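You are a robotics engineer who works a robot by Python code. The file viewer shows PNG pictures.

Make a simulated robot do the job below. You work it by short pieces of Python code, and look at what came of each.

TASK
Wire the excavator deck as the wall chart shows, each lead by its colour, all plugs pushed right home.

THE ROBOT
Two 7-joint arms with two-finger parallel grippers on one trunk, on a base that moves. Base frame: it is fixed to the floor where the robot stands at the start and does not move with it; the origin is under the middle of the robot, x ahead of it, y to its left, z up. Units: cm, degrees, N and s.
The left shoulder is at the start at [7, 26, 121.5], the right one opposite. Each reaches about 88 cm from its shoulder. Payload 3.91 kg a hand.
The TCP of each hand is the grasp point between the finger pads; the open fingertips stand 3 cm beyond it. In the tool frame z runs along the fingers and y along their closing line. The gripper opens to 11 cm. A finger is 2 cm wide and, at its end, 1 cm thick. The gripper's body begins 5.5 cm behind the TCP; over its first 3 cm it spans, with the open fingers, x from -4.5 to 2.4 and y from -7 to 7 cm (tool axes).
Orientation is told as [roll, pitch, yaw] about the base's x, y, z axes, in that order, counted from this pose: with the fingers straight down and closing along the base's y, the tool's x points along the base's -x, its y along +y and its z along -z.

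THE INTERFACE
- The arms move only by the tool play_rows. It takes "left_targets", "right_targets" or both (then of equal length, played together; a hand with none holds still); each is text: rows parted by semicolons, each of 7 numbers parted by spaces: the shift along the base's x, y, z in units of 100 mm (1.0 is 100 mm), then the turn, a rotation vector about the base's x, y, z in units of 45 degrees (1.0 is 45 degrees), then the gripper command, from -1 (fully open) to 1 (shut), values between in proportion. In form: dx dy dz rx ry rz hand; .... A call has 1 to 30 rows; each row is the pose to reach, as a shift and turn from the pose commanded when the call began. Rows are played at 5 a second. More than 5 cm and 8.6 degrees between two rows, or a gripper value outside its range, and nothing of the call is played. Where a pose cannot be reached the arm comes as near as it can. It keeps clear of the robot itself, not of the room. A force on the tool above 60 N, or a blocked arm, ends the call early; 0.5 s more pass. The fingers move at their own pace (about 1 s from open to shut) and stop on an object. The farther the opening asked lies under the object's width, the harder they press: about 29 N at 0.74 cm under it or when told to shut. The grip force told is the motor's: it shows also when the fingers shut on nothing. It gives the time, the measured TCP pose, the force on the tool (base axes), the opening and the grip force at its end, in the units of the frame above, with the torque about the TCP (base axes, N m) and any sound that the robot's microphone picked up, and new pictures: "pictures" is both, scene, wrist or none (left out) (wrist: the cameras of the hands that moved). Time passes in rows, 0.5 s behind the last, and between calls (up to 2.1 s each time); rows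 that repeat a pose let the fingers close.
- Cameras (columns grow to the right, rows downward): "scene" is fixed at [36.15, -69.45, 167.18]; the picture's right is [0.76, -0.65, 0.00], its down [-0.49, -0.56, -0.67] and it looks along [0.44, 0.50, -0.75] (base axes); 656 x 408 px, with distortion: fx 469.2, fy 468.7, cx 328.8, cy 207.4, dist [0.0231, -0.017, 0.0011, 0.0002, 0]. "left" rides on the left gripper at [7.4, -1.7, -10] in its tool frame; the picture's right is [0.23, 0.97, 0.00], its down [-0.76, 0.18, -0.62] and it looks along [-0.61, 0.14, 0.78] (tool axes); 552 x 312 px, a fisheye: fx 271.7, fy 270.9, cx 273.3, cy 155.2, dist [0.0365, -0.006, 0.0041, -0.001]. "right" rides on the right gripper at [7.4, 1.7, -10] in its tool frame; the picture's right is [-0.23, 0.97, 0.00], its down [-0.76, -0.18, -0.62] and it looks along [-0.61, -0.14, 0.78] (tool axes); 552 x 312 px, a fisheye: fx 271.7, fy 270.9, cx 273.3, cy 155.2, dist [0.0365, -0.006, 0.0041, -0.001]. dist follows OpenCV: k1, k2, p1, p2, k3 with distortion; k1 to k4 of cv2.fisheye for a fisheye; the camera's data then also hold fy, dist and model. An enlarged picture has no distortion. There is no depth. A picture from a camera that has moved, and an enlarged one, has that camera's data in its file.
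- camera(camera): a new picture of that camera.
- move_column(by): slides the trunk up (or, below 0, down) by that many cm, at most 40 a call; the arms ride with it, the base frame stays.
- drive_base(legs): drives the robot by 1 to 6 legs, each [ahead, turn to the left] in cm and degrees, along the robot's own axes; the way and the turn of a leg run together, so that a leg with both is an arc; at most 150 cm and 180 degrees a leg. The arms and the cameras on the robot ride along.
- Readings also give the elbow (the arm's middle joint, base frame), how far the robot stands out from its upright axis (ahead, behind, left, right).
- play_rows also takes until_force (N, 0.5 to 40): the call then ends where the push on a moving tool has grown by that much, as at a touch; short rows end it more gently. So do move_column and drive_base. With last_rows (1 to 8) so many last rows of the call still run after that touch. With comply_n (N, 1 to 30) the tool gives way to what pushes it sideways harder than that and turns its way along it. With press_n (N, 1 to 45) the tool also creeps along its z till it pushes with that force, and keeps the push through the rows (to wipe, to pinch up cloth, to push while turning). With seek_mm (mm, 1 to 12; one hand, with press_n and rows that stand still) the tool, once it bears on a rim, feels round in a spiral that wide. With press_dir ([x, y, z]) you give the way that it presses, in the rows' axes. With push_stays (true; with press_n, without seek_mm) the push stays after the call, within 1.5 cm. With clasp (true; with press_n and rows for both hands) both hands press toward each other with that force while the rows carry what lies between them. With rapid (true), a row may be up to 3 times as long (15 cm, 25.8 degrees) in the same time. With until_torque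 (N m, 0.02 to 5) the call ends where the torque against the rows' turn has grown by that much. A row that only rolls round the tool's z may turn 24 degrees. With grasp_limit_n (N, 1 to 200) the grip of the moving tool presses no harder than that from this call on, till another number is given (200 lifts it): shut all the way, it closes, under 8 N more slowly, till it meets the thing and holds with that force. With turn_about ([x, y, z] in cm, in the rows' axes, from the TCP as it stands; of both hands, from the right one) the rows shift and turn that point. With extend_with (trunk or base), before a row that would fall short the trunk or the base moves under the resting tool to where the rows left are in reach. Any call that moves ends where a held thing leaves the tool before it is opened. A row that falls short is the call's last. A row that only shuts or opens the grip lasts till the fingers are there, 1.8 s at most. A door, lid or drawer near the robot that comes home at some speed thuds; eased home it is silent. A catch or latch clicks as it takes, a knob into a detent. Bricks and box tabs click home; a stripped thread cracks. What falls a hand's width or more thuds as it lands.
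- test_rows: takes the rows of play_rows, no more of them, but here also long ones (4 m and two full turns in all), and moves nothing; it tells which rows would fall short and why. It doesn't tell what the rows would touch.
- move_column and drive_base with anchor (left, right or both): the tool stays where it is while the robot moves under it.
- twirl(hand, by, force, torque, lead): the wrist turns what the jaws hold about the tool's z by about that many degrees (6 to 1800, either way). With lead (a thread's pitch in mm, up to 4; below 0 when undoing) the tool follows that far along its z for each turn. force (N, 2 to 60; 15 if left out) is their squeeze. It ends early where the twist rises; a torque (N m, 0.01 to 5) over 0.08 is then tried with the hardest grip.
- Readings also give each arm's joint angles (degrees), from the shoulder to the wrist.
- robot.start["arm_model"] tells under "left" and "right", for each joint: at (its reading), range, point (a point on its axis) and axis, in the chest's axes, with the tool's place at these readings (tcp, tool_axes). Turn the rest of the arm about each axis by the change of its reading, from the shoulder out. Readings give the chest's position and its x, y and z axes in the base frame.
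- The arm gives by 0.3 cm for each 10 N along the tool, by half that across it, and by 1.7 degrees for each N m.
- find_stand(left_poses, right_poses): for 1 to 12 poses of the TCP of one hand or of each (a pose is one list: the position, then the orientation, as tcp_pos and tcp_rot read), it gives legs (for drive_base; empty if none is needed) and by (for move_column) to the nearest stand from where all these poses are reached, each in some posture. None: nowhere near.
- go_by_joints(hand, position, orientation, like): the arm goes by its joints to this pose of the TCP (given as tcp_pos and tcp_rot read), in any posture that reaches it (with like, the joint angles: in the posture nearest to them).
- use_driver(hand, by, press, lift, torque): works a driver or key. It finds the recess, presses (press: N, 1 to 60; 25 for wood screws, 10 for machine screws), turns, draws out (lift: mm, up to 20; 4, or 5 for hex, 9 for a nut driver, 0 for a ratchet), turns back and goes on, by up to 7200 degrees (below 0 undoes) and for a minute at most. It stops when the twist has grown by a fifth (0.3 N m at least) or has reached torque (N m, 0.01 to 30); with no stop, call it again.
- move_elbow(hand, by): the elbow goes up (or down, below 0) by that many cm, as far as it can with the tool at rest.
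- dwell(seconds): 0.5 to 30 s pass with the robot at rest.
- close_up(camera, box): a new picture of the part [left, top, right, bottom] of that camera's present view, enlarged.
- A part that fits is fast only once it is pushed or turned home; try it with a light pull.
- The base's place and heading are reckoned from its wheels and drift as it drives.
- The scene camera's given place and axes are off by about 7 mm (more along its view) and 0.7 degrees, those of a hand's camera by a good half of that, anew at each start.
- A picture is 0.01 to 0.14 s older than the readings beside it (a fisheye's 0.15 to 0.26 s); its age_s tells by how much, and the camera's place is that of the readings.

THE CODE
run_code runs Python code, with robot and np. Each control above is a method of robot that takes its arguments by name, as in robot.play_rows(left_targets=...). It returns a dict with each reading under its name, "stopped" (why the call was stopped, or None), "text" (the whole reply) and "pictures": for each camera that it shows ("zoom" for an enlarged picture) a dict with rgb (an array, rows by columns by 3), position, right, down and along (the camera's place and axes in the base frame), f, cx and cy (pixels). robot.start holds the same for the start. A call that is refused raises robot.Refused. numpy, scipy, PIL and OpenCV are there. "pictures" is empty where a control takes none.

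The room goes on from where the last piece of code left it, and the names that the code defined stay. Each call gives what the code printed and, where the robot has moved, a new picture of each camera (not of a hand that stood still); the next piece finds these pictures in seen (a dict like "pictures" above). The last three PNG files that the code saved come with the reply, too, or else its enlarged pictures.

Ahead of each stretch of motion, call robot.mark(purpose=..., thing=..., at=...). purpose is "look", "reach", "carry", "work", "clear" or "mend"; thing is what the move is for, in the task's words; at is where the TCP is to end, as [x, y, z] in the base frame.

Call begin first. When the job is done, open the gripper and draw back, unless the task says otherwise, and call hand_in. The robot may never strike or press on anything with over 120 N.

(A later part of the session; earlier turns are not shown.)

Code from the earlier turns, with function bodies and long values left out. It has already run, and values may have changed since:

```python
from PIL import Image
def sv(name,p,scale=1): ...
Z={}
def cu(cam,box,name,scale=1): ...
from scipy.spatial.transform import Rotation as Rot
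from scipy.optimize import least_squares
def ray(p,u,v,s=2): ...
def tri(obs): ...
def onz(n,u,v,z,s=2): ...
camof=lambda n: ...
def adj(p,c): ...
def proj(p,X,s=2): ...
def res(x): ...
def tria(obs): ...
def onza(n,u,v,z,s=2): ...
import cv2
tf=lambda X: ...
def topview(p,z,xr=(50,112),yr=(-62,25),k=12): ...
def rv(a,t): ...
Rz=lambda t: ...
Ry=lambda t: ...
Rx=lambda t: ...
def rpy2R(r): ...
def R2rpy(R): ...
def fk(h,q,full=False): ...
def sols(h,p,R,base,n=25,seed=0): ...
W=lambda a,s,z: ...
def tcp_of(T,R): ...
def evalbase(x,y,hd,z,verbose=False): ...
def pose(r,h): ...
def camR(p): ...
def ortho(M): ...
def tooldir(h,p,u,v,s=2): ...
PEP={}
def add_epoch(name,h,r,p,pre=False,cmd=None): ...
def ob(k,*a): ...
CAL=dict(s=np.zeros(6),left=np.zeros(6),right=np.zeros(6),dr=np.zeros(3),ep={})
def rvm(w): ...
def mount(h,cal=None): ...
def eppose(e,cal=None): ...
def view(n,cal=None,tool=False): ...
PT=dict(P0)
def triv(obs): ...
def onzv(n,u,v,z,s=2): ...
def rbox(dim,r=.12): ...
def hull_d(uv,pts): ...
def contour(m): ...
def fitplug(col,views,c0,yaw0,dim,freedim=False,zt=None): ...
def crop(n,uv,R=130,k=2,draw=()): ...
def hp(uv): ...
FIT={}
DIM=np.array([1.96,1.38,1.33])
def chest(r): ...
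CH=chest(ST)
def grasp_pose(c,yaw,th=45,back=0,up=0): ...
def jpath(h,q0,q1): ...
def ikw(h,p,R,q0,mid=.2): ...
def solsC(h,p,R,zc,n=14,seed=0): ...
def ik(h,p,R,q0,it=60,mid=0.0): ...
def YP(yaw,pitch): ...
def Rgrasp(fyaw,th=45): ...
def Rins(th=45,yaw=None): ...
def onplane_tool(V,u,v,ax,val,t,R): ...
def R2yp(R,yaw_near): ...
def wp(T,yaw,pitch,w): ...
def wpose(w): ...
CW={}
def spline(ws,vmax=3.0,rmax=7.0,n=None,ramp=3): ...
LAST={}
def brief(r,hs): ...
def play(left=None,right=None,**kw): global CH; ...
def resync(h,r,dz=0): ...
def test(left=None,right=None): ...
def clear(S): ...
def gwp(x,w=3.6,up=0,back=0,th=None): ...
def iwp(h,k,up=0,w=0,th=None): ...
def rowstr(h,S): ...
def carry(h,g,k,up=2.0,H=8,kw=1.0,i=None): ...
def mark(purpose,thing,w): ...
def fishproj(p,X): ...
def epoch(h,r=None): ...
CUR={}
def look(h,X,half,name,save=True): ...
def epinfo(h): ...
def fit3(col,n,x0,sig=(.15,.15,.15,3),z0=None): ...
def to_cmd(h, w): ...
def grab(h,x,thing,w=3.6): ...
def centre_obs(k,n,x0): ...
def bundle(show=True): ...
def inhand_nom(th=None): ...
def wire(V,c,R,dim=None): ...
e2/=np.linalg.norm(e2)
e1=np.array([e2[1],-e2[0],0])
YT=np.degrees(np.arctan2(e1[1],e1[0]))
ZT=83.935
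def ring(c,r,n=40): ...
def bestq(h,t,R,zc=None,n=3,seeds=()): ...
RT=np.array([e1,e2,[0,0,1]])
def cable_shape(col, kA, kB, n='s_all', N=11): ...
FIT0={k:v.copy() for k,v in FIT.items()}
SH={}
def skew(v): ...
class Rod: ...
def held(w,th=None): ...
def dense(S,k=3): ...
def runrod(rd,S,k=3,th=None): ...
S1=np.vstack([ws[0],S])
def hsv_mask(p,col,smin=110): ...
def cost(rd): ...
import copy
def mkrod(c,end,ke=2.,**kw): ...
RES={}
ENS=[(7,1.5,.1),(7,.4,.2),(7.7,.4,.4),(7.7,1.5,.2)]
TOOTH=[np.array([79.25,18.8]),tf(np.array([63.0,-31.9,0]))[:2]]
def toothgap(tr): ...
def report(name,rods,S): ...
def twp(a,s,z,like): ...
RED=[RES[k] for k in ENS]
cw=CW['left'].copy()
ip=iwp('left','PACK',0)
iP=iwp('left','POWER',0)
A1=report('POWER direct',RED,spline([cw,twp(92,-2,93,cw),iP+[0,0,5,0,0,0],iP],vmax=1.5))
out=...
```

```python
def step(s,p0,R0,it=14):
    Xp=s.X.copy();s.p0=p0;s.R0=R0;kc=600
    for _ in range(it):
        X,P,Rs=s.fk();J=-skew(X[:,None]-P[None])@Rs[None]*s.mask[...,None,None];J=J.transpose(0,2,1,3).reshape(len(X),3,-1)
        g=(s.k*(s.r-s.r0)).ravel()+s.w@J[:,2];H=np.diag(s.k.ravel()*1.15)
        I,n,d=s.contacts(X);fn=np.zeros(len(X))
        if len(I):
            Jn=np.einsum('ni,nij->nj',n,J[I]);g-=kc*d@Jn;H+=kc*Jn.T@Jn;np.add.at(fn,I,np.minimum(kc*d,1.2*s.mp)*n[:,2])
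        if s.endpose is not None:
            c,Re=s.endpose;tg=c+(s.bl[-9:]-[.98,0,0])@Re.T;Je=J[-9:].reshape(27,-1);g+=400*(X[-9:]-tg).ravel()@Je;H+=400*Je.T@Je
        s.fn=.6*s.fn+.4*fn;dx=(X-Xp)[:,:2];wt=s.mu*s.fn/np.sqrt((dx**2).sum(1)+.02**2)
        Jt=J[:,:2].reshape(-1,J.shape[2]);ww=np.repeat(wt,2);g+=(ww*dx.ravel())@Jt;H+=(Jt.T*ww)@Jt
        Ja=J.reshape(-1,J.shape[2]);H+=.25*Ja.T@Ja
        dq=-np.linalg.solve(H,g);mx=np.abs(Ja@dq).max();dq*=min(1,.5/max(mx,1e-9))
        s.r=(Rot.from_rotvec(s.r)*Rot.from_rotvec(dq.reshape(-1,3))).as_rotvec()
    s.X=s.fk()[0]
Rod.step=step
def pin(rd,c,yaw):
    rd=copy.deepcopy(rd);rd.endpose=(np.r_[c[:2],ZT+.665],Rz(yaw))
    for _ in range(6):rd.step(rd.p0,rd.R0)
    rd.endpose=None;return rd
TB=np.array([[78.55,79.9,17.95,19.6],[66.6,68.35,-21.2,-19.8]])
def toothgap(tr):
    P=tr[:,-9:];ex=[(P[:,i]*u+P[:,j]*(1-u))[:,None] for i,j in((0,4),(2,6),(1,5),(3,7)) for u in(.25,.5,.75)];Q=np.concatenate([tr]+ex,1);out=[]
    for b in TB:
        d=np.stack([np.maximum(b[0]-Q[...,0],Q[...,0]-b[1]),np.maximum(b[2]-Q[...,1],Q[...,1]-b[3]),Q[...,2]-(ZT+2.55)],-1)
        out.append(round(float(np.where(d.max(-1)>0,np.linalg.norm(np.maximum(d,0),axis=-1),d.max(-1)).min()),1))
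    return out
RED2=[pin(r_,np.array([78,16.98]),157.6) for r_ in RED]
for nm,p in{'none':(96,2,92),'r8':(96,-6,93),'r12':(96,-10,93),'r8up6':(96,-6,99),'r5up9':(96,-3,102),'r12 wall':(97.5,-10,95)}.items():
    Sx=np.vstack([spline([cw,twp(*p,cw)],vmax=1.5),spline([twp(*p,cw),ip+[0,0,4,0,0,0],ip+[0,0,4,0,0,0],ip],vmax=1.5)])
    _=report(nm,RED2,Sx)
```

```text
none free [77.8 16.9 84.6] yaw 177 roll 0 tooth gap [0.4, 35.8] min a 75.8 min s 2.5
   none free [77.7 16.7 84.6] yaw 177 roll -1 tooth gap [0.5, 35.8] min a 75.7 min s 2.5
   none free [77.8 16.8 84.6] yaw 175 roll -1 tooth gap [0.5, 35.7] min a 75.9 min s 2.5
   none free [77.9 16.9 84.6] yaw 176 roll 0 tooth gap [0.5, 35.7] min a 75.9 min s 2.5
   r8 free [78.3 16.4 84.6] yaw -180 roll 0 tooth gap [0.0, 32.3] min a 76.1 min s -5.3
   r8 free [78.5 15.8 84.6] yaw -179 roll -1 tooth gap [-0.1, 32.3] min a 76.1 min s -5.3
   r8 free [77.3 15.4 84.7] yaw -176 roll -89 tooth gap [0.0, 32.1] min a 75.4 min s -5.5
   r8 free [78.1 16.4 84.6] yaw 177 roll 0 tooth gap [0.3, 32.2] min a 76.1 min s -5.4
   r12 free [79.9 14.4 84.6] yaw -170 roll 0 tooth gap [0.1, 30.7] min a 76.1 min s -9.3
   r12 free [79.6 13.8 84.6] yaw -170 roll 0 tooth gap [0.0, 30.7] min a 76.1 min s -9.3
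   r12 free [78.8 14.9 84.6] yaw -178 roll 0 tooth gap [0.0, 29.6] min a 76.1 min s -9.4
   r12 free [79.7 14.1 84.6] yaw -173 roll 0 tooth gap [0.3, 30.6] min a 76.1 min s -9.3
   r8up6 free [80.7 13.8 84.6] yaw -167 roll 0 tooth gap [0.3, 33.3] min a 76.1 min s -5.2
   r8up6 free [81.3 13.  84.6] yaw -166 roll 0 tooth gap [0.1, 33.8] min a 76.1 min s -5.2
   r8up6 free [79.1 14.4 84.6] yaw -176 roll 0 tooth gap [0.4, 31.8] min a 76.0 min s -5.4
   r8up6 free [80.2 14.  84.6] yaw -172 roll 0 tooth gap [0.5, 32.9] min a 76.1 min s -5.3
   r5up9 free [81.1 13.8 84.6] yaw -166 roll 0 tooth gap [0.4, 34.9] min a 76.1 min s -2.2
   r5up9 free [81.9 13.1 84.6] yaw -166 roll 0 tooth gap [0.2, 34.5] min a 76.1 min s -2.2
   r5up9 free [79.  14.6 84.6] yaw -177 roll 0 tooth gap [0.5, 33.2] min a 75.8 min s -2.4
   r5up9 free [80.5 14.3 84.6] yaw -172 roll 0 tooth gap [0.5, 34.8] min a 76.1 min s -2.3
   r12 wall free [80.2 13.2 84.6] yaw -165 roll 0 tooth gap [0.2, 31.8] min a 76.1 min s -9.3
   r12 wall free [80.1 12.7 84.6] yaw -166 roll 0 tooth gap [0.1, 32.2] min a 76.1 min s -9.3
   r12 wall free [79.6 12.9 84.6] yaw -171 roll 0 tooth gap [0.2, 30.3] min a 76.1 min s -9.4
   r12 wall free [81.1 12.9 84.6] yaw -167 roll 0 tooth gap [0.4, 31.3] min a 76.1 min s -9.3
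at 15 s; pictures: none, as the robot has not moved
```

```python
print('bucket side bottom',tf(onzv('s_left',850,421,ZT+1.0)),tf(onzv('s3b',1025,130,ZT+1.2)))
for u,v in[(818,322),(990,215),(818,380)]:
    o,d=ray(view('s_left'),u,v);o=RT@o;d=RT@d;print((o+d*(19.7-o[1])/d[1]).round(1))
def simlead(c,end,k,h,ws=None,**kw):
    g=gwp(FIT[c[0]+end]);ws=ws or carry(h,g,k,0,**kw);Sx=np.vstack([g,spline(ws,vmax=2.5,rmax=6.5)])
    return report(f'{c} {end}->{k}',[mkrod(c,end,ell=e_,mp=m_,mu=u_) for e_,m_,u_ in ENS],Sx)
SIM={}
for a in[('blue','L','BOOM','right'),('blue','L','B','right'),('purple','L','SLEW','right'),('purple','L','C','right'),('purple','R','C','left'),('green','R','A','left')]:
    SIM[a[:3]]=simlead(*a,H=10);print(SIM[a[:3]][0].P.round(0).astype(int).tolist())
```

```text
bucket side bottom [85.36 19.73 84.94] [85.76 19.31 85.14]
[84.4 19.7 90.6]
[92.2 19.7 92.5]
[84.1 19.7 87.7]
   blue L->BOOM free [ 72.9 -24.9  84.6] yaw -140 roll 1 tooth gap [15.9, 2.3] min a 64.7 min s -27.3
   blue L->BOOM free [ 73.  -24.6  84.6] yaw -144 roll 1 tooth gap [15.9, 2.4] min a 64.7 min s -28.3
   blue L->BOOM free [ 71.1 -22.3  84.6] yaw -144 roll 91 tooth gap [15.9, 1.7] min a 64.7 min s -26.3
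   blue L->BOOM free [ 72.  -23.7  84.6] yaw -145 roll 1 tooth gap [15.9, 2.1] min a 64.7 min s -26.0
[[97, -5, 89], [95, -6, 91], [93, -8, 92], [91, -10, 91], [89, -11, 90], [87, -13, 88], [84, -14, 87], [83, -16, 86], [81, -19, 85], [78, -21, 85], [76, -22, 84], [74, -24, 85]]
   blue L->B free [ 73.4 -30.8  84.6] yaw -179 roll 0 tooth gap [16.0, 1.6] min a 64.7 min s -32.2
   blue L->B free [ 71.4 -31.9  84.6] yaw -170 roll 1 tooth gap [16.0, 2.1] min a 64.7 min s -33.8
   blue L->B free [ 70.8 -29.3  84.6] yaw -178 roll 1 tooth gap [16.0, 2.2] min a 64.4 min s -31.7
   blue L->B free [ 71.6 -27.6  84.6] yaw 175 roll 0 tooth gap [16.0, 1.5] min a 64.1 min s -29.7
[[88, -13, 89], [88, -15, 91], [89, -17, 92], [90, -20, 92], [90, -22, 89], [89, -24, 87], [87, -26, 85], [86, -28, 85], [83, -30, 84], [80, -31, 84], [77, -31, 84], [74, -31, 85]]
   purple L->SLEW free [ 70.8 -30.9  84.6] yaw -154 roll 1 tooth gap [16.3, 1.5] min a 67.7 min s -33.6
   purple L->SLEW free [ 70.4 -29.5  84.7] yaw -163 roll 90 tooth gap [16.3, 1.5] min a 66.8 min s -34.2
   purple L->SLEW free [ 69.3 -29.3  84.7] yaw -154 roll 91 tooth gap [16.3, 0.9] min a 66.4 min s -33.5
   purple L->SLEW free [ 70.3 -31.   84.6] yaw -152 roll 1 tooth gap [16.3, 1.5] min a 67.5 min s -33.5
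[[97, -15, 89], [95, -16, 91], [94, -19, 91], [92, -21, 90], [90, -22, 88], [88, -23, 86], [85, -24, 85], [83, -26, 84], [80, -27, 84], [77, -28, 84], [74, -29, 84], [72, -30, 85]]
   purple L->C free [ 69.  -33.2  84.6] yaw -175 roll 0 tooth gap [16.3, 1.5] min a 67.1 min s -34.8
   purple L->C free [ 67.7 -33.4  84.6] yaw -171 roll 1 tooth gap [16.3, 1.6] min a 65.8 min s -35.8
   purple L->C free [ 68.  -32.6  84.6] yaw -173 roll 1 tooth gap [16.3, 1.4] min a 66.1 min s -35.2
   purple L->C free [ 69.1 -31.7  84.6] yaw -178 roll 0 tooth gap [16.3, 1.6] min a 66.9 min s -33.8
[[88, -17, 89], [88, -18, 91], [88, -21, 92], [88, -24, 90], [87, -26, 88], [86, -28, 86], [84, -30, 85], [82, -31, 84], [79, -33, 84], [76, -33, 84], [73, -33, 84], [70, -33, 85]]
   purple R->C free [68.7  6.9 84.6] yaw 136 roll -1 tooth gap [13.5, 1.6] min a 66.3 min s -25.6
   purple R->C free [68.7  6.2 84.6] yaw 139 roll -1 tooth gap [13.4, 1.6] min a 65.9 min s -25.6
   purple R->C free [67.4  5.9 84.6] yaw 135 roll -90 tooth gap [13.4, 1.6] min a 65.8 min s -25.6
   purple R->C free [68.1  7.  84.6] yaw 134 roll -1 tooth gap [13.5, 1.6] min a 66.3 min s -25.6
[[88, -17, 89], [87, -15, 91], [86, -12, 92], [85, -10, 91], [83, -8, 89], [82, -6, 87], [80, -4, 85], [78, -2, 84], [76, 0, 84], [74, 2, 84], [72, 4, 84], [69, 6, 85]]
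   green R->A free [63.5  7.  84.6] yaw 156 roll -1 tooth gap [15.0, 0.3] min a 61.7 min s -28.7
   green R->A free [63.4  7.1 84.6] yaw 154 roll -1 tooth gap [15.1, 0.1] min a 61.2 min s -28.7
   green R->A free [62.8  5.8 84.7] yaw 159 roll -1 tooth gap [15.8, 0.2] min a 60.8 min s -28.7
   green R->A free [63.6  5.8 84.6] yaw 162 roll -1 tooth gap [15.0, 0.2] min a 61.7 min s -28.7
[[88, -9, 89], [87, -8, 91], [85, -5, 92], [84, -3, 91], [82, -2, 88], [80, -1, 86], [78, 1, 85], [76, 3, 84], [73, 4, 84], [70, 5, 84], [67, 5, 84], [64, 7, 85]]
at 15 s; pictures: none, as the robot has not moved
```

```python
def route(pts,end,start=None):
    st=cw if start is None else start
    return spline([st]+[twp(*p,st) for p in pts]+[end+[0,0,6,0,0,0],end],vmax=1.5)
for nm,pts,end in[('PACK a',[(96,0,106),(95,-22,102),(93,-14,96)],ip),('PACK b',[(96,-2,104),(95,-26,98),(95,-18,94)],ip),
   ('POWER a',[(96,-2,104),(93,-18,102),(86,-16,97)],iP),('POWER b',[(96,-4,102),(95,-24,99),(86,-20,95)],iP),('POWER c',[(96,-4,106),(95,-16,108),(90,-10,102)],iP)]:
    Sx=route(pts,end);print(nm,'len',np.linalg.norm(np.diff(Sx[:,:3],axis=0),axis=1).sum().round(),'min s',(Sx[:,:3]@e2).min().round(1),'max z',Sx[:,2].max().round());_=report(nm,RED2,Sx)
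for th in(30,40,47):
  for h,(a,s_),yaws in(('right',(70,-29),(180,200,220)),('right',(72,-24),(200,220,240)),('left',(79,10),(-200,-180,-160,-140))):
    out=[]
    for y in yaws:
        R=YP(y+YT,-th);m,q=bestq(h,W(a,s_,84.8)-3*R[:,2],R,None,1,[[95,14,-125,89,-70,30,-30],[70,0,-90,80,-50,-50,0]]);out.append((y,round(m),q.round().astype(int).tolist()))
    print(th,h,a,s_,out)
```

```text
PACK a len 51.0 min s -17.2 max z 103.0
   PACK a free [83.1  4.9 84.7] yaw 138 roll -16 tooth gap [0.5, 27.7] min a 76.1 min s -16.4
   PACK a free [82.5  5.4 84.6] yaw 142 roll 1 tooth gap [0.4, 28.0] min a 76.1 min s -16.4
   PACK a free [82.5  6.  84.6] yaw -152 roll 0 tooth gap [0.5, 26.2] min a 75.8 min s -16.5
   PACK a free [82.4  5.6 84.6] yaw -140 roll 0 tooth gap [0.5, 27.2] min a 76.1 min s -16.5
PACK b len 54.0 min s -20.8 max z 101.0
   PACK b free [80.1  4.2 84.6] yaw -131 roll 0 tooth gap [0.4, 24.9] min a 76.1 min s -20.1
   PACK b free [80.3  2.5 84.6] yaw -131 roll 0 tooth gap [0.3, 23.4] min a 76.1 min s -20.1
   PACK b free [82.5  3.9 84.6] yaw -144 roll 0 tooth gap [0.5, 24.4] min a 75.9 min s -20.2
   PACK b free [82.3  3.9 84.6] yaw -134 roll 0 tooth gap [0.5, 25.5] min a 76.1 min s -20.1
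POWER a len 43.0 min s -16.2 max z 102.0
   POWER a free [82.1  7.1 84.6] yaw 150 roll 0 tooth gap [0.4, 24.0] min a 76.1 min s -15.4
   POWER a free [82.5  6.6 84.6] yaw 148 roll 0 tooth gap [0.3, 24.1] min a 76.1 min s -15.4
   POWER a free [81.7  9.2 84.6] yaw 151 roll 0 tooth gap [0.5, 23.9] min a 75.9 min s -15.5
   POWER a free [81.8  8.  84.6] yaw 152 roll 0 tooth gap [0.5, 24.0] min a 76.1 min s -15.4
POWER b len 48.0 min s -20.9 max z 100.0
   POWER b free [81.9  4.3 84.6] yaw 162 roll 0 tooth gap [0.1, 22.8] min a 76.1 min s -20.2
   POWER b free [80.5  6.  84.6] yaw 160 roll 0 tooth gap [0.3, 22.9] min a 76.1 min s -20.2
   POWER b free [82.5  5.7 84.6] yaw 156 roll 91 tooth gap [0.5, 22.4] min a 75.7 min s -20.3
   POWER b free [82.5  4.2 84.6] yaw 156 roll 1 tooth gap [0.5, 22.8] min a 76.1 min s -20.2
POWER c len 44.0 min s -12.7 max z 107.0
   POWER c free [81.9  4.4 84.6] yaw 161 roll 0 tooth gap [0.4, 24.2] min a 76.1 min s -11.9
   POWER c free [81.3  7.5 84.6] yaw 154 roll 0 tooth gap [0.3, 24.3] min a 76.1 min s -12.0
   POWER c free [81.5  7.5 84.6] yaw 156 roll 0 tooth gap [0.5, 24.2] min a 75.7 min s -12.0
   POWER c free [82.6  5.8 84.6] yaw -163 roll -89 tooth gap [0.5, 24.3] min a 76.1 min s -12.0
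30 right 70 -29 [(180, 13, [96, 20, -125, 91, -71, 32, -29]), (200, 11, [98, 13, -129, 92, -73, 30, -43]), (220, 10, [99, 8, -131, 95, -74, 24, -55])]
30 right 72 -24 [(200, 11, [97, 5, -129, 84, -73, 34, -43]), (220, 10, [98, 0, -131, 87, -74, 29, -56]), (240, 9, [99, -4, -132, 93, -75, 22, -66])]
30 left 79 10 [(-200, 10, [96, 3, -132, 69, -74, 42, -46]), (-180, 13, [94, 10, -126, 72, -71, 42, -28]), (-160, 16, [92, 20, -118, 77, -68, 37, -8]), (-140, 20, [88, 29, -109, 85, -64, 29, 13])]
40 right 70 -29 [(180, 10, [95, 12, -133, 78, -74, 47, -39]), (200, 8, [96, 4, -137, 79, -76, 43, -53]), (220, 6, [97, -1, -138, 84, -78, 35, -62])]
40 right 72 -24 [(200, 7, [95, -5, -140, 70, -76, 50, -54]), (220, 5, [96, -10, -141, 74, -79, 42, -66]), (240, 4, [97, -13, -139, 82, -80, 31, -73])]
40 left 79 10 [(-200, 0, [91, -9, -147, 49, -84, 61, -65]), (-180, 3, [93, 0, -144, 58, -68, 66, -37]), (-160, 16, [91, 14, -127, 65, -68, 55, -17]), (-140, 20, [86, 28, -111, 76, -64, 42, 5])]
47 right 70 -29 [(180, 3, [94, 5, -144, 68, -74, 61, -48]), (200, 0, [94, -4, -147, 69, -79, 55, -62]), (220, 2, [95, -8, -145, 75, -81, 44, -70])]
47 right 72 -24 [(200, -1, [92, -11, -147, 59, -84, 59, -66]), (220, -1, [93, -16, -147, 65, -84, 49, -74]), (240, 0, [94, -20, -146, 73, -84, 38, -80])]
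47 left 79 10 [(-200, -3, [91, -8, -147, 51, -84, 62, -65]), (-180, -2, [92, -1, -147, 55, -69, 72, -40]), (-160, 8, [91, 9, -139, 57, -62, 71, -20]), (-140, 21, [86, 26, -115, 69, -63, 52, 0])]
at 15 s; pictures: none, as the robot has not moved
```

```python
for nm,pts in[('d',[(96,-1,101),(92,-17,98),(84,-14,95)]),('e',[(96,0,102),(90,-14,100),(82,-12,96)]),('f',[(96,0,101),(88,-18,98),(80,-16,95)]),('g',[(96,0,102),(92,-12,101),(87,-10,98)])]:
    Sx=route(pts,iP);print(nm,'len',np.linalg.norm(np.diff(Sx[:,:3],axis=0),axis=1).sum().round(),'min s',(Sx[:,:3]@e2).min().round(1),'max z',Sx[:,2].max().round());_=report(nm,RED2,Sx)
    test(left=spline([cw]+[twp(*p,cw) for p in pts]+[iP+[0,0,7,0,0,0],iP+[0,0,4,0,0,0]],vmax=2.2))
```

```text
d len 38.0 min s -14.7 max z 99.0
   d free [80.6 12.8 84.6] yaw 170 roll 0 tooth gap [0.4, 22.6] min a 76.1 min s -13.9
   d free [79.9 12.3 84.6] yaw 165 roll 0 tooth gap [0.3, 22.6] min a 76.1 min s -14.0
   d free [80.1 11.3 84.6] yaw 158 roll 0 tooth gap [0.5, 22.4] min a 75.9 min s -14.0
   d free [81.1 11.5 84.6] yaw 163 roll 0 tooth gap [0.5, 22.5] min a 76.1 min s -14.0
every row is in reach
e len 37.0 min s -12.4 max z 101.0
   e free [80.6 13.1 84.6] yaw 167 roll 0 tooth gap [0.4, 22.5] min a 76.1 min s -11.6
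   e free [80.3 13.1 84.6] yaw 161 roll 0 tooth gap [0.3, 22.5] min a 76.1 min s -11.6
   e free [78.1 13.6 84.6] yaw 155 roll 0 tooth gap [0.5, 22.3] min a 75.9 min s -11.7
   e free [80.1 12.7 84.6] yaw 159 roll 0 tooth gap [0.5, 22.5] min a 76.1 min s -11.6
every row is in reach
f len 42.0 min s -16.0 max z 99.0
   f free [80.2 12.  84.6] yaw 173 roll 0 tooth gap [0.4, 19.5] min a 76.1 min s -15.3
   f free [79.7 12.  84.6] yaw 166 roll 0 tooth gap [0.3, 19.5] min a 76.1 min s -15.3
   f free [79.1 11.2 84.6] yaw 160 roll 0 tooth gap [0.5, 19.4] min a 75.8 min s -15.3
   f free [80.2 11.1 84.6] yaw 167 roll 0 tooth gap [0.5, 19.5] min a 76.1 min s -15.3
every row is in reach
g len 33.0 min s -10.5 max z 101.0
   g free [80.8 13.2 84.6] yaw 167 roll 0 tooth gap [0.4, 24.4] min a 76.1 min s -9.7
   g free [80.6 13.6 84.6] yaw 159 roll 0 tooth gap [0.4, 24.4] min a 76.1 min s -9.7
   g free [79.3 13.  84.6] yaw 154 roll 0 tooth gap [0.5, 24.4] min a 75.6 min s -9.8
   g free [80.7 12.7 84.6] yaw 158 roll 0 tooth gap [0.5, 24.3] min a 76.1 min s -9.7
every row is in reach
at 15 s; pictures: scene
```

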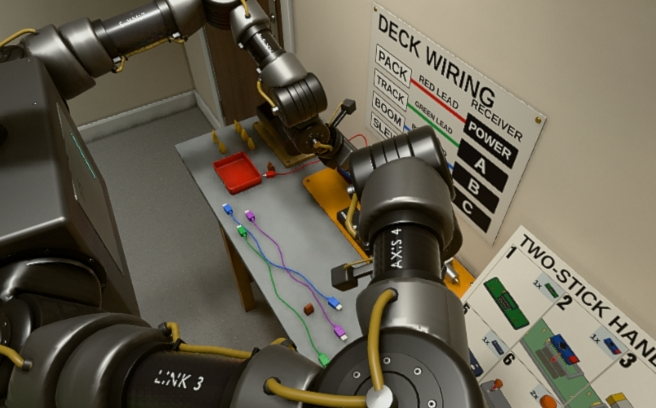

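```python
i=iwp('left','POWER',4.0);i[:3]+=.22*e1+.1*e2
Sx=spline([cw]+[twp(*p,cw) for p in[(96,-1,102),(92,-18,100),(85,-15,96)]]+[i+[0,0,2.5,0,0,0],i],vmax=2.0)
_=report('final',RED2,np.vstack([Sx,spline([i,iP],vmax=1)]));print(len(Sx))
mark('mend',"the red lead's plug to POWER, drawing its free end clear of the loose tooth",i)
r=play(left=Sx)
e=epoch('left');epinfo('left');t,R=eppose(e);look('left',t+3*R[:,2]-[0,0,2],60,'i2')
cu('scene',[225,140,345,220],'s4',2)
```

```text
final free [79.8 10.9 84.6] yaw -180 roll 0 tooth gap [0.4, 23.4] min a 76.1 min s -14.9
   final free [78.4  9.4 84.6] yaw 176 roll 0 tooth gap [0.3, 23.3] min a 76.1 min s -14.9
   final free [80.4 10.3 84.6] yaw 164 roll 0 tooth gap [0.5, 23.2] min a 75.6 min s -15.0
   final free [81.  10.5 84.6] yaw 172 roll 0 tooth gap [0.5, 23.3] min a 76.1 min s -14.9
22
t 19.7 stopped: None chest [28.07, -8.15, 121.55]
left T [ 85.08 -20.79  91.82] Ttab [87.4  -5.67 91.82] err [-0.14  0.15 -0.04] rot err [0.02 0.1  0.22] F [0.4, -0.5, 0.4] M [0.01, 0.01, 0.01] w 1.3 28.8 q [ 104.   -9. -124.  102.  -71.  -32.   28.] elb [ 74.  11. 129.]
  > left joints allow a turn about the tool's z of: [150.0, -140.0]
read-cmd [-0.14  0.15 -0.04] [0.02 0.1  0.22]  pic-cmd [-0.26  0.09 -0.03] [-0.09  0.04  0.17]
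s4 2411.0 552.8 346.7 (412, 656, 3)
at 20 s; pictures: scene, left, i2.png, s4.png
```

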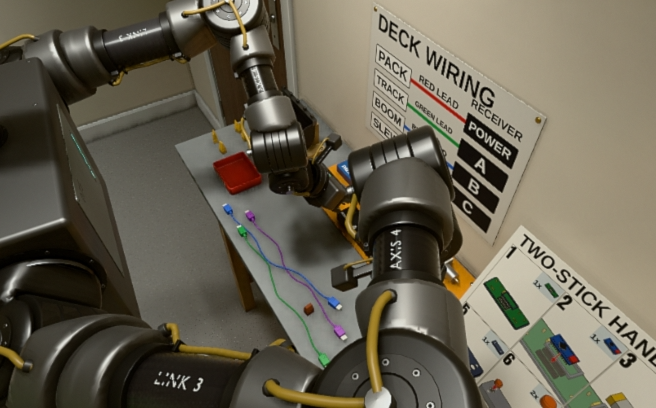

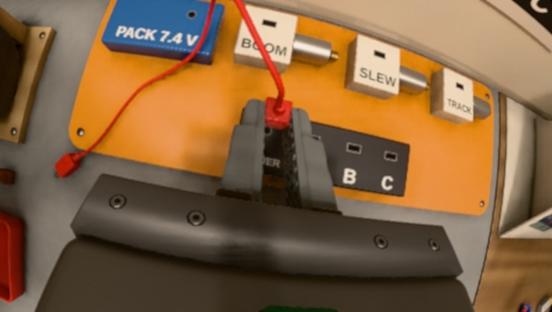

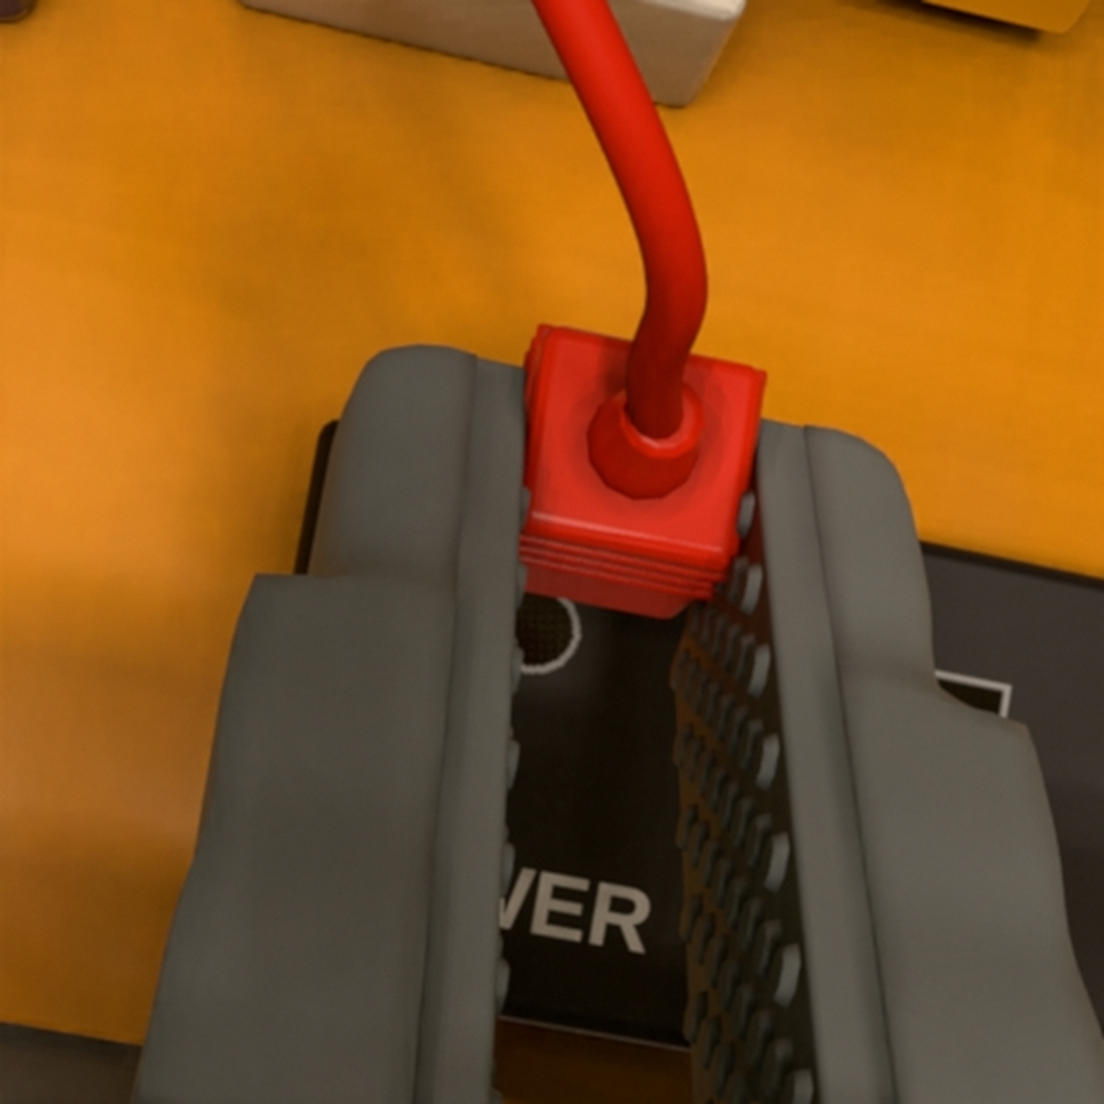

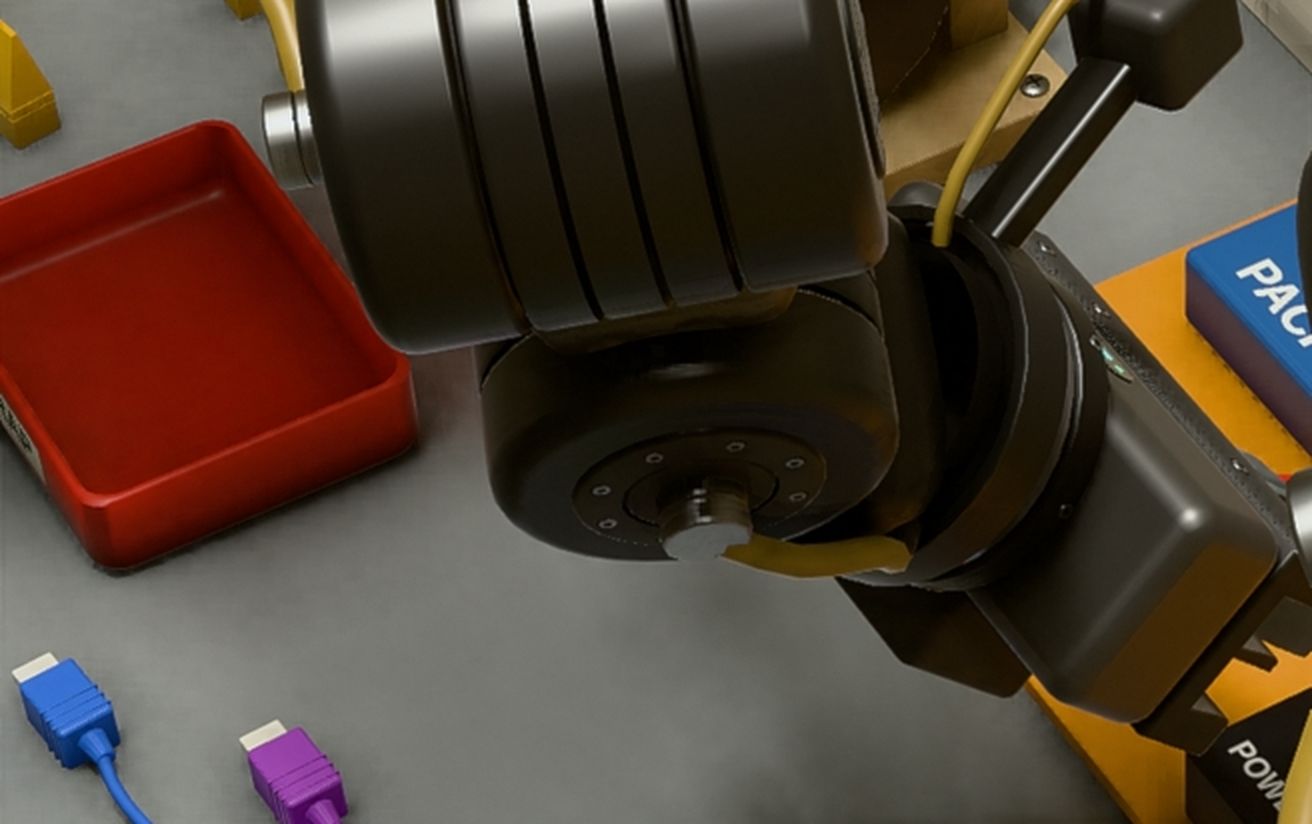

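```python
def rect(c,a=.335,b=.62):return c+np.array([[a,b],[a,-b],[-a,-b],[-a,b]])@np.array([e1,e2])
def plugpose(dz=0,dy=0,dx=0,dp=0,th=None):
    c,Rp=inhand_nom(th);return c+Rp@[dx,dy,dz],Rp@Ry(dp)
def align(h,n,k,uv,th=None,show=True,**kw):
    V=view(n);Vt=view(n,tool=True);c,Rp=plugpose(th=th,**kw);Sg=onzv(n,*uv,PT[k][2]);t,R=eppose(PEP[n])
    tip=t+R@(c+Rp[:,0]*1.91);d=tf(tip-Sg);print('socket vs map',tf(Sg-PT[k]),'tip - socket',d,'axis',tf(R@Rp[:,0]),'wide',tf(R@Rp[:,1]))
    sh=ring(Sg,.39) if k in('POWER','PACK') else rect(Sg)
    a=np.linspace(0,2*np.pi,30);sr=c+np.c_[np.full(30,-.98),.36*np.cos(a),.36*np.sin(a)]@Rp.T
    if show:Image.fromarray(crop(n,(proj(Vt,c)*2+uv)/3,R=230,k=2,draw=[(hp(proj(Vt,rbox(DIM)@Rp.T+c)),(255,255,0)),(proj(Vt,sr),(255,255,0)),(proj(V,sh),(0,255,255))])).save('ov.png')
    return d
d=align('left','i2','POWER',(538,629),dz=-.05)
look('left',W(81,11,84.6),45,'f1')
```

```text
socket vs map [-0.08 -0.    0.  ] tip - socket [0.13 0.19 3.03] axis [-0. -0. -1.] wide [ 0. -1.  0.]
at 20 s; pictures: ov.png, f1.png
```

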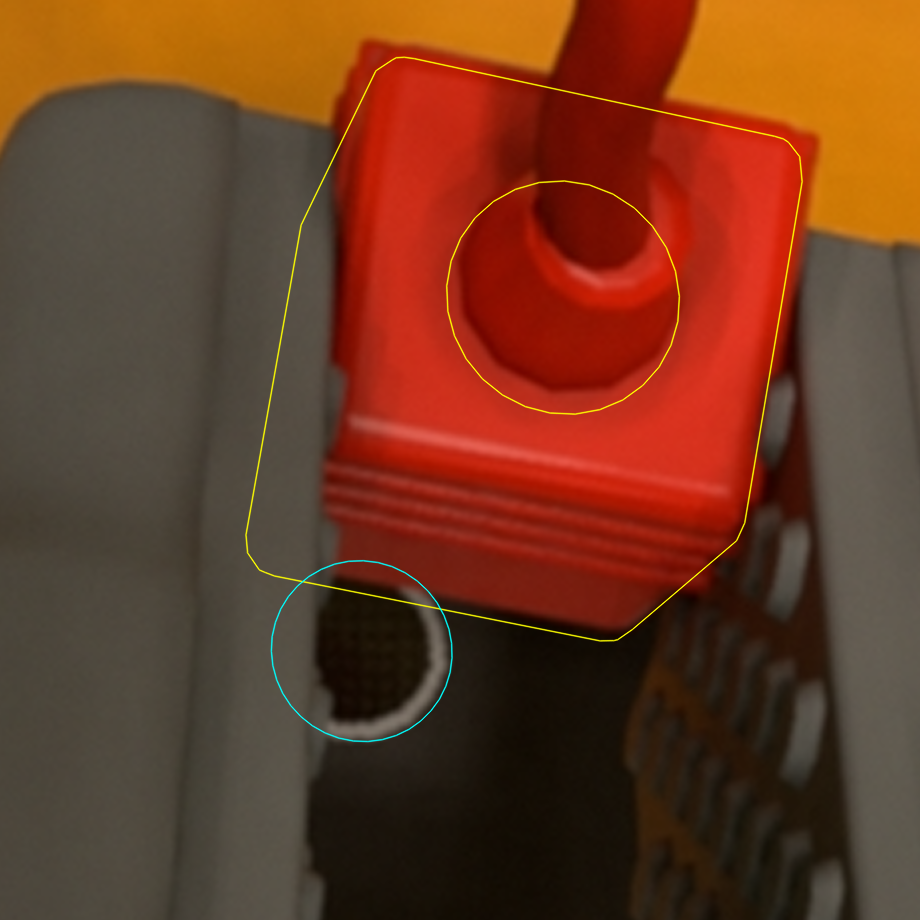

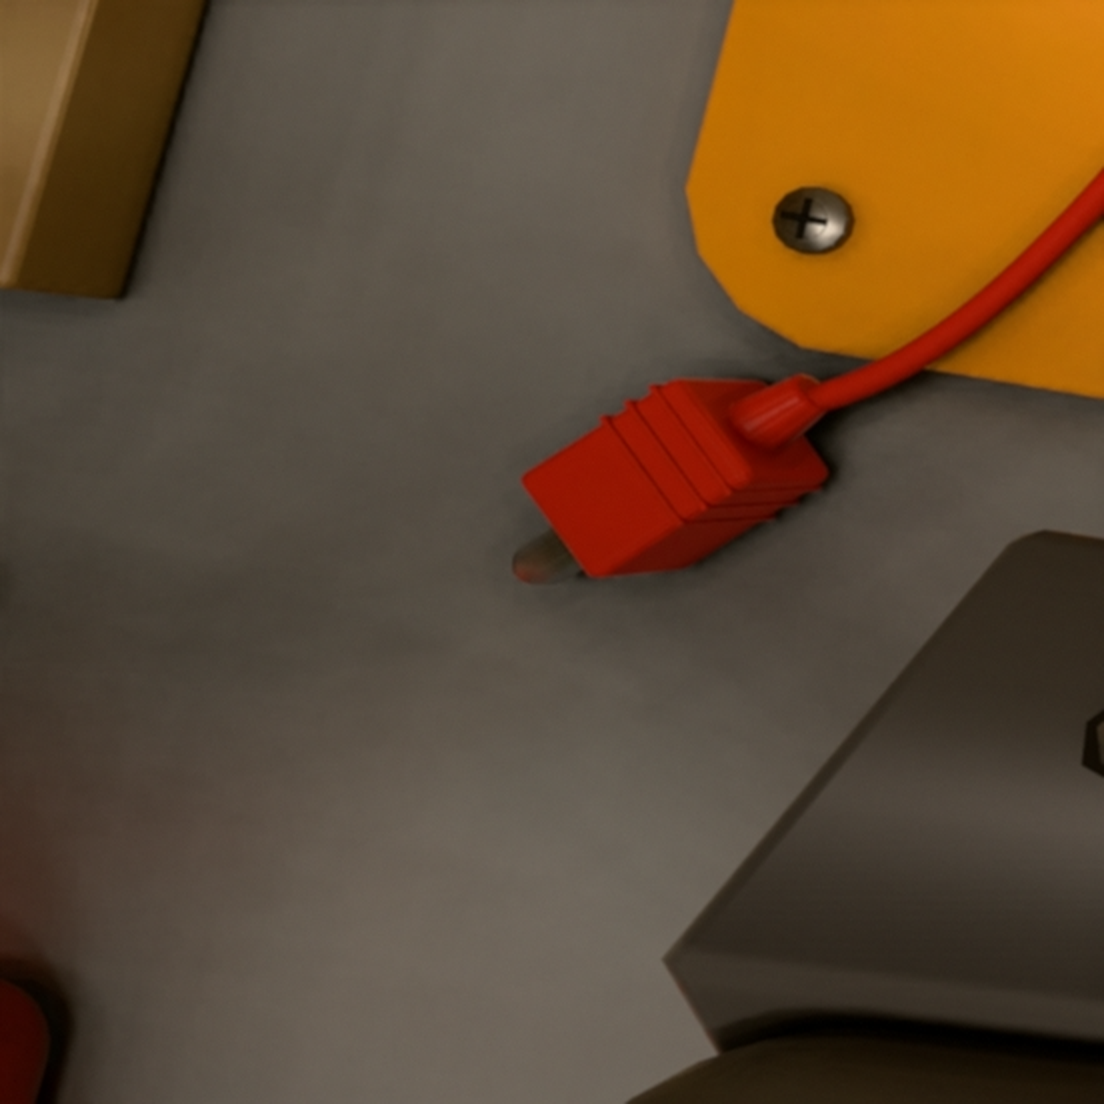

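```python
HOME={}
def insert(h,d,thing,force=6,over=.35,L=.93,**kw):
    w0=CW[h].copy();w=w0.copy();w[:3]-=d[0]*e1+d[1]*e2;z0=w0[2]-d[2]   # commanded height with the tip at the rim
    home=w.copy();home[2]=z0-L;HOME[h]=home;t,R=pose(LAST[h],h);HOME[h+'off']=t+3*R[:,2]-w0[:3]
    zs=list(np.arange(w0[2]-.3,z0+.35,-.5))+list(np.arange(z0+.3,z0-L-over-.01,-.15))
    S=np.array([np.r_[w0[:2]+(w[:2]-w0[:2])*min(1,(j+1)/3),z,w[3:]] for j,z in enumerate(zs)])
    mark('work',thing,home);r=play(**{h:S},until_force=force,**kw);depth(h);return r
def depth(h):
    t,R=pose(LAST[h],h);T=t+3*R[:,2]-HOME[h+'off'];print('from home (a,s,z):',tf(T-HOME[h][:3]));return T
r=insert('left',np.array([.17,.19,3.03]),"the red lead's plug into POWER")
e=epoch('left');t,R=eppose(e);look('left',t+3*R[:,2]-[0,0,.5],40,'i3')
q=robot.close_up(camera='right',box=[470,65,530,125])['pictures']['zoom'];sv('r4.png',q,2)
```

```text
t 23.5 stopped: stopped in row 15 (left hand): the force on the tool changed by as much as was asked; the commanded pose now lies on the row's line, as far along as the tool got chest [28.04, -8.15, 121.54]
left T [ 84.84 -20.83  88.26] Ttab [87.17 -5.76 88.26] err [-0.18  0.26  0.63] rot err [ 0.07 -0.42  0.25] F [0.3, 0.5, -0.8] M [0.01, 0.02, -0.01] w 1.3 29.3 q [ 100.  -10. -126.  100.  -70.  -36.   28.] elb [ 74.  10. 126.]
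  > left joints allow a turn about the tool's z of: [130.0, -150.0]
  > stopped in row 15 (left hand): the force on the tool changed by as much as was asked; the commanded pose now lies on the row's line, as far along as the tool got
from home (a,s,z): [-0.06  0.1   0.4 ]
at 23 s; pictures: scene, left, i3.png, r4.png
```

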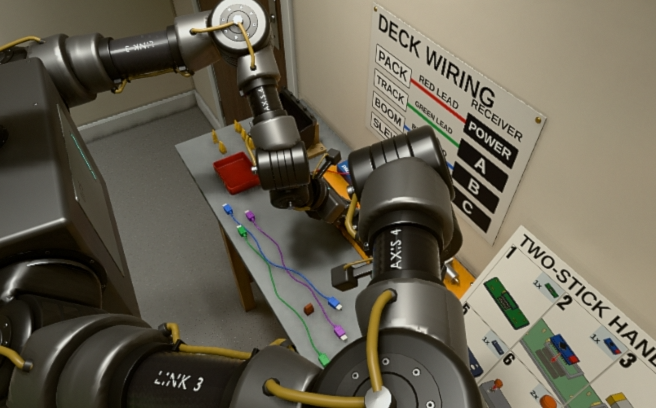

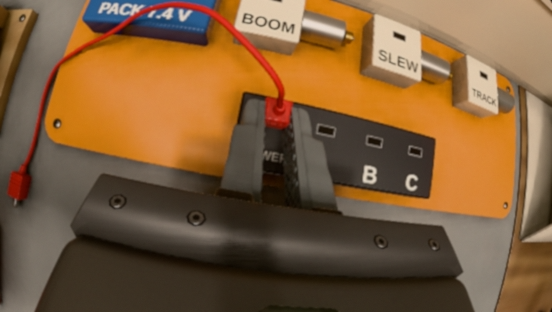

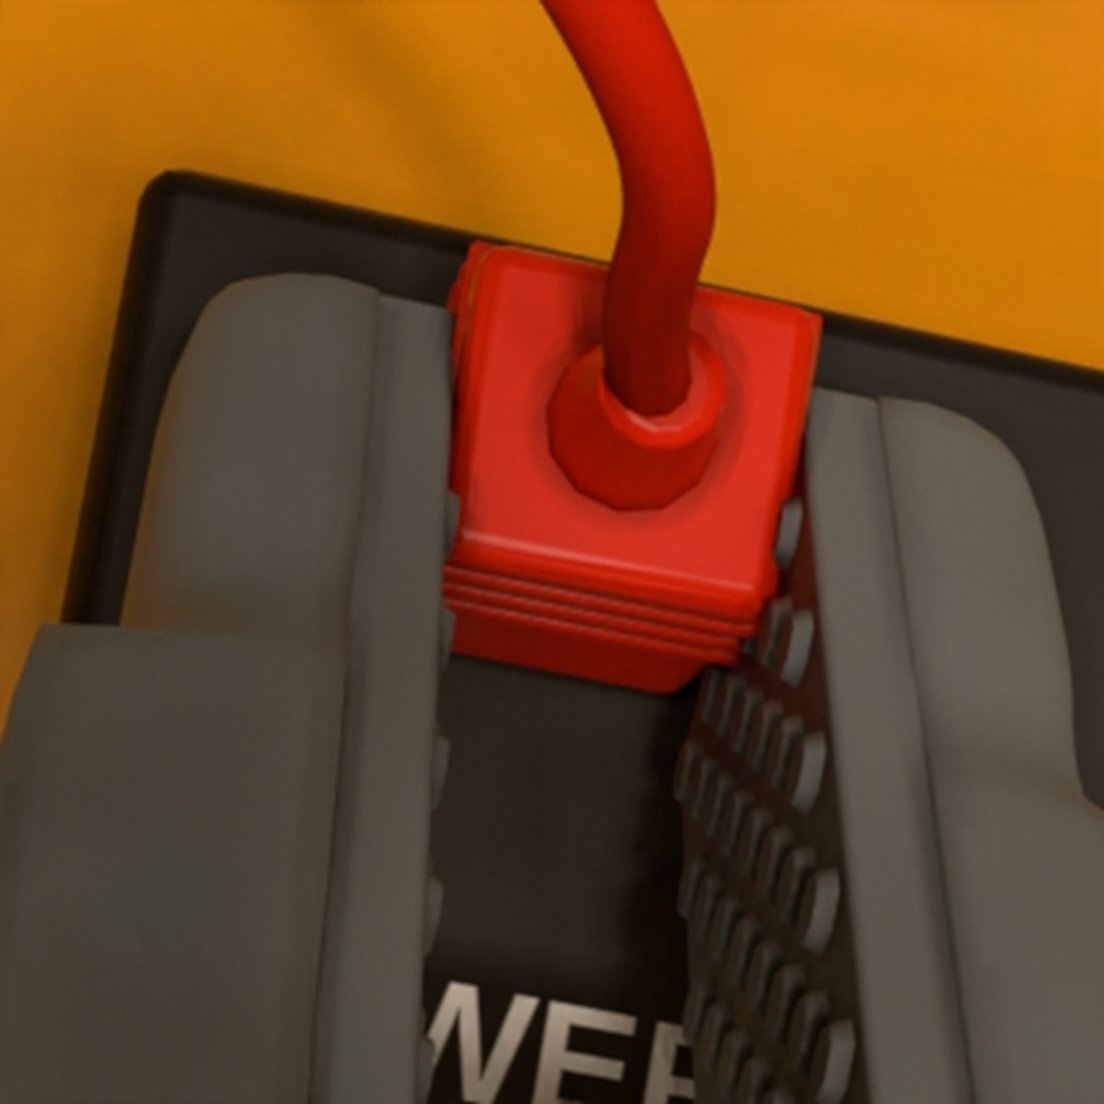

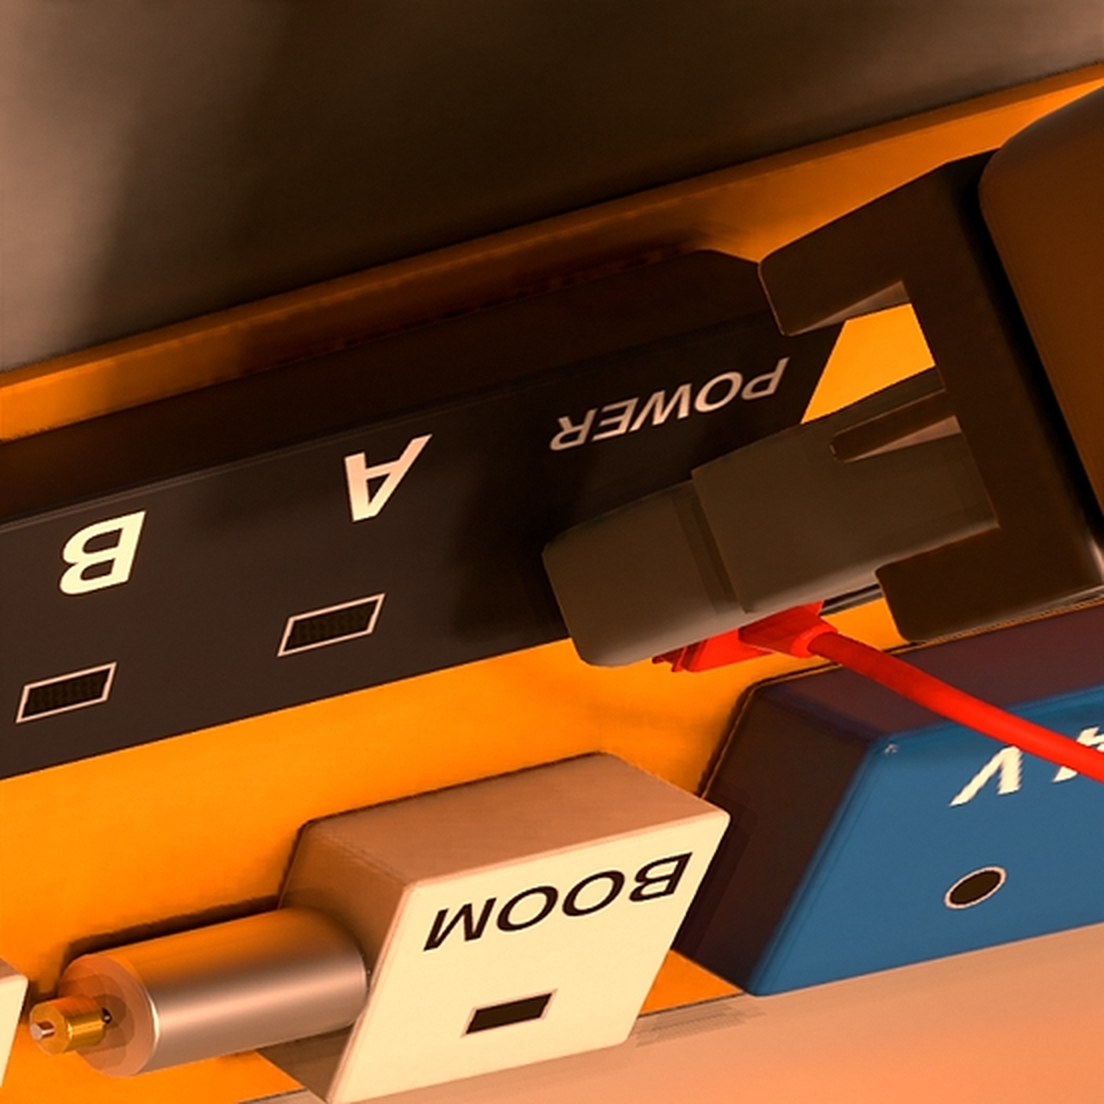

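```python
def find_socket(n,k):
    V=view(n);im=cv2.resize(np.asarray(Z[n]['rgb']),None,fx=2,fy=2,interpolation=cv2.INTER_CUBIC).astype(np.float32).mean(2)
    # rectify round the predicted place, then match the rim's pattern
    g=np.arange(-1.6,1.6001,.02);A,B=np.meshgrid(g,g,indexing='ij');uv=proj(V,PT[k]+A[...,None]*e1+B[...,None]*e2).astype(np.float32)
    I=np.log(np.maximum(cv2.remap(im,uv[...,0],uv[...,1],cv2.INTER_LINEAR,borderMode=cv2.BORDER_REPLICATE),0)+15)
    g2=np.arange(-.8,.8001,.02);a,b=np.meshgrid(g2,g2,indexing='ij')
    if k in('POWER','PACK'):dd=np.hypot(a,b)-.30
    else:dd=np.maximum(np.abs(a)-.255,np.abs(b)-.55)
    T=np.where(dd<0,0,np.where(dd<.075,.9,1. if k in('BOOM','SLEW','TRACK') else .25)).astype(np.float32);T=cv2.GaussianBlur(T,(0,0),.8)
    M=cv2.matchTemplate(I,T,cv2.TM_CCOEFF_NORMED);i,j=np.unravel_index(M.argmax(),M.shape);sc=M[i,j]
    if not(0<i<M.shape[0]-1 and 0<j<M.shape[1]-1):return None,0
    di=(M[i-1,j]-M[i+1,j])/(2*(M[i-1,j]-2*sc+M[i+1,j]));dj=(M[i,j-1]-M[i,j+1])/(2*(M[i,j-1]-2*sc+M[i,j+1]))
    return proj(V,PT[k]+(g[0]+.8+(i+di)*.02)*e1+(g[0]+.8+(j+dj)*.02)*e2),sc
def localise(h,keys,half=30):
    e,p=CUR[h];obs=[]
    for k in keys:
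        t,R=eppose(e);mt,mR=mount(h);Rc=R@mR;u,v=fishproj(dict(p,position=t+R@mt,right=Rc[:,0],down=Rc[:,1],along=Rc[:,2]),PT[k])
        if not(3<u<549 and 3<v<309):continue
        n=f'{e}_{k}';look(h,PT[k],half,n,False);uv,sc=find_socket(n,k)
        if sc>.8:obs.append((k,n,uv))
        else:print('  not seen',k,round(float(sc),2))
    def res(x):
        CAL['ep'][e]=x;return np.r_[np.concatenate([(proj(view(n),PT[k])-uv)*np.linalg.norm(view(n)['position']-PT[k])/Z[n]['f']/2/.02 for k,n,uv in obs]),x/[.3,.3,.3,.2,.2,.2]]
    s=least_squares(res,np.zeros(6));CAL['ep'][e]=s.x;print('localised by',[o[0] for o in obs],'shift',s.x,'res(cm)',(s.fun[:-6]*.02).round(2));SEEN.extend(obs);return obs
SEEN=[]
def tipinfo(h,k,th=None,**kw):
    c,Rp=plugpose(th=th,**kw);t,R=eppose(CUR[h][0]);d=tf(t+R@(c+Rp[:,0]*1.91)-PT[k]);print('tip - socket',d,' body front above the rim',round(d[2]+.93,2),'axis',tf(R@Rp[:,0]));return d
localise('left',['A','B','C','SLEW','TRACK','BOOM']);tipinfo('left','POWER',dz=-.09)
```

```text
localised by ['A', 'B', 'C', 'SLEW', 'TRACK'] shift [ 0.14 -0.13 -0.11 -0.07  0.08 -0.02] res(cm) [-0.   -0.    0.    0.    0.   -0.01 -0.01  0.    0.    0.  ]
tip - socket [ 0.05 -0.02 -0.6 ]  body front above the rim 0.33 axis [ 0.01  0.   -1.  ]
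at 23 s; pictures: 091_zoom.png, 092_zoom.png, 093_zoom.png
```

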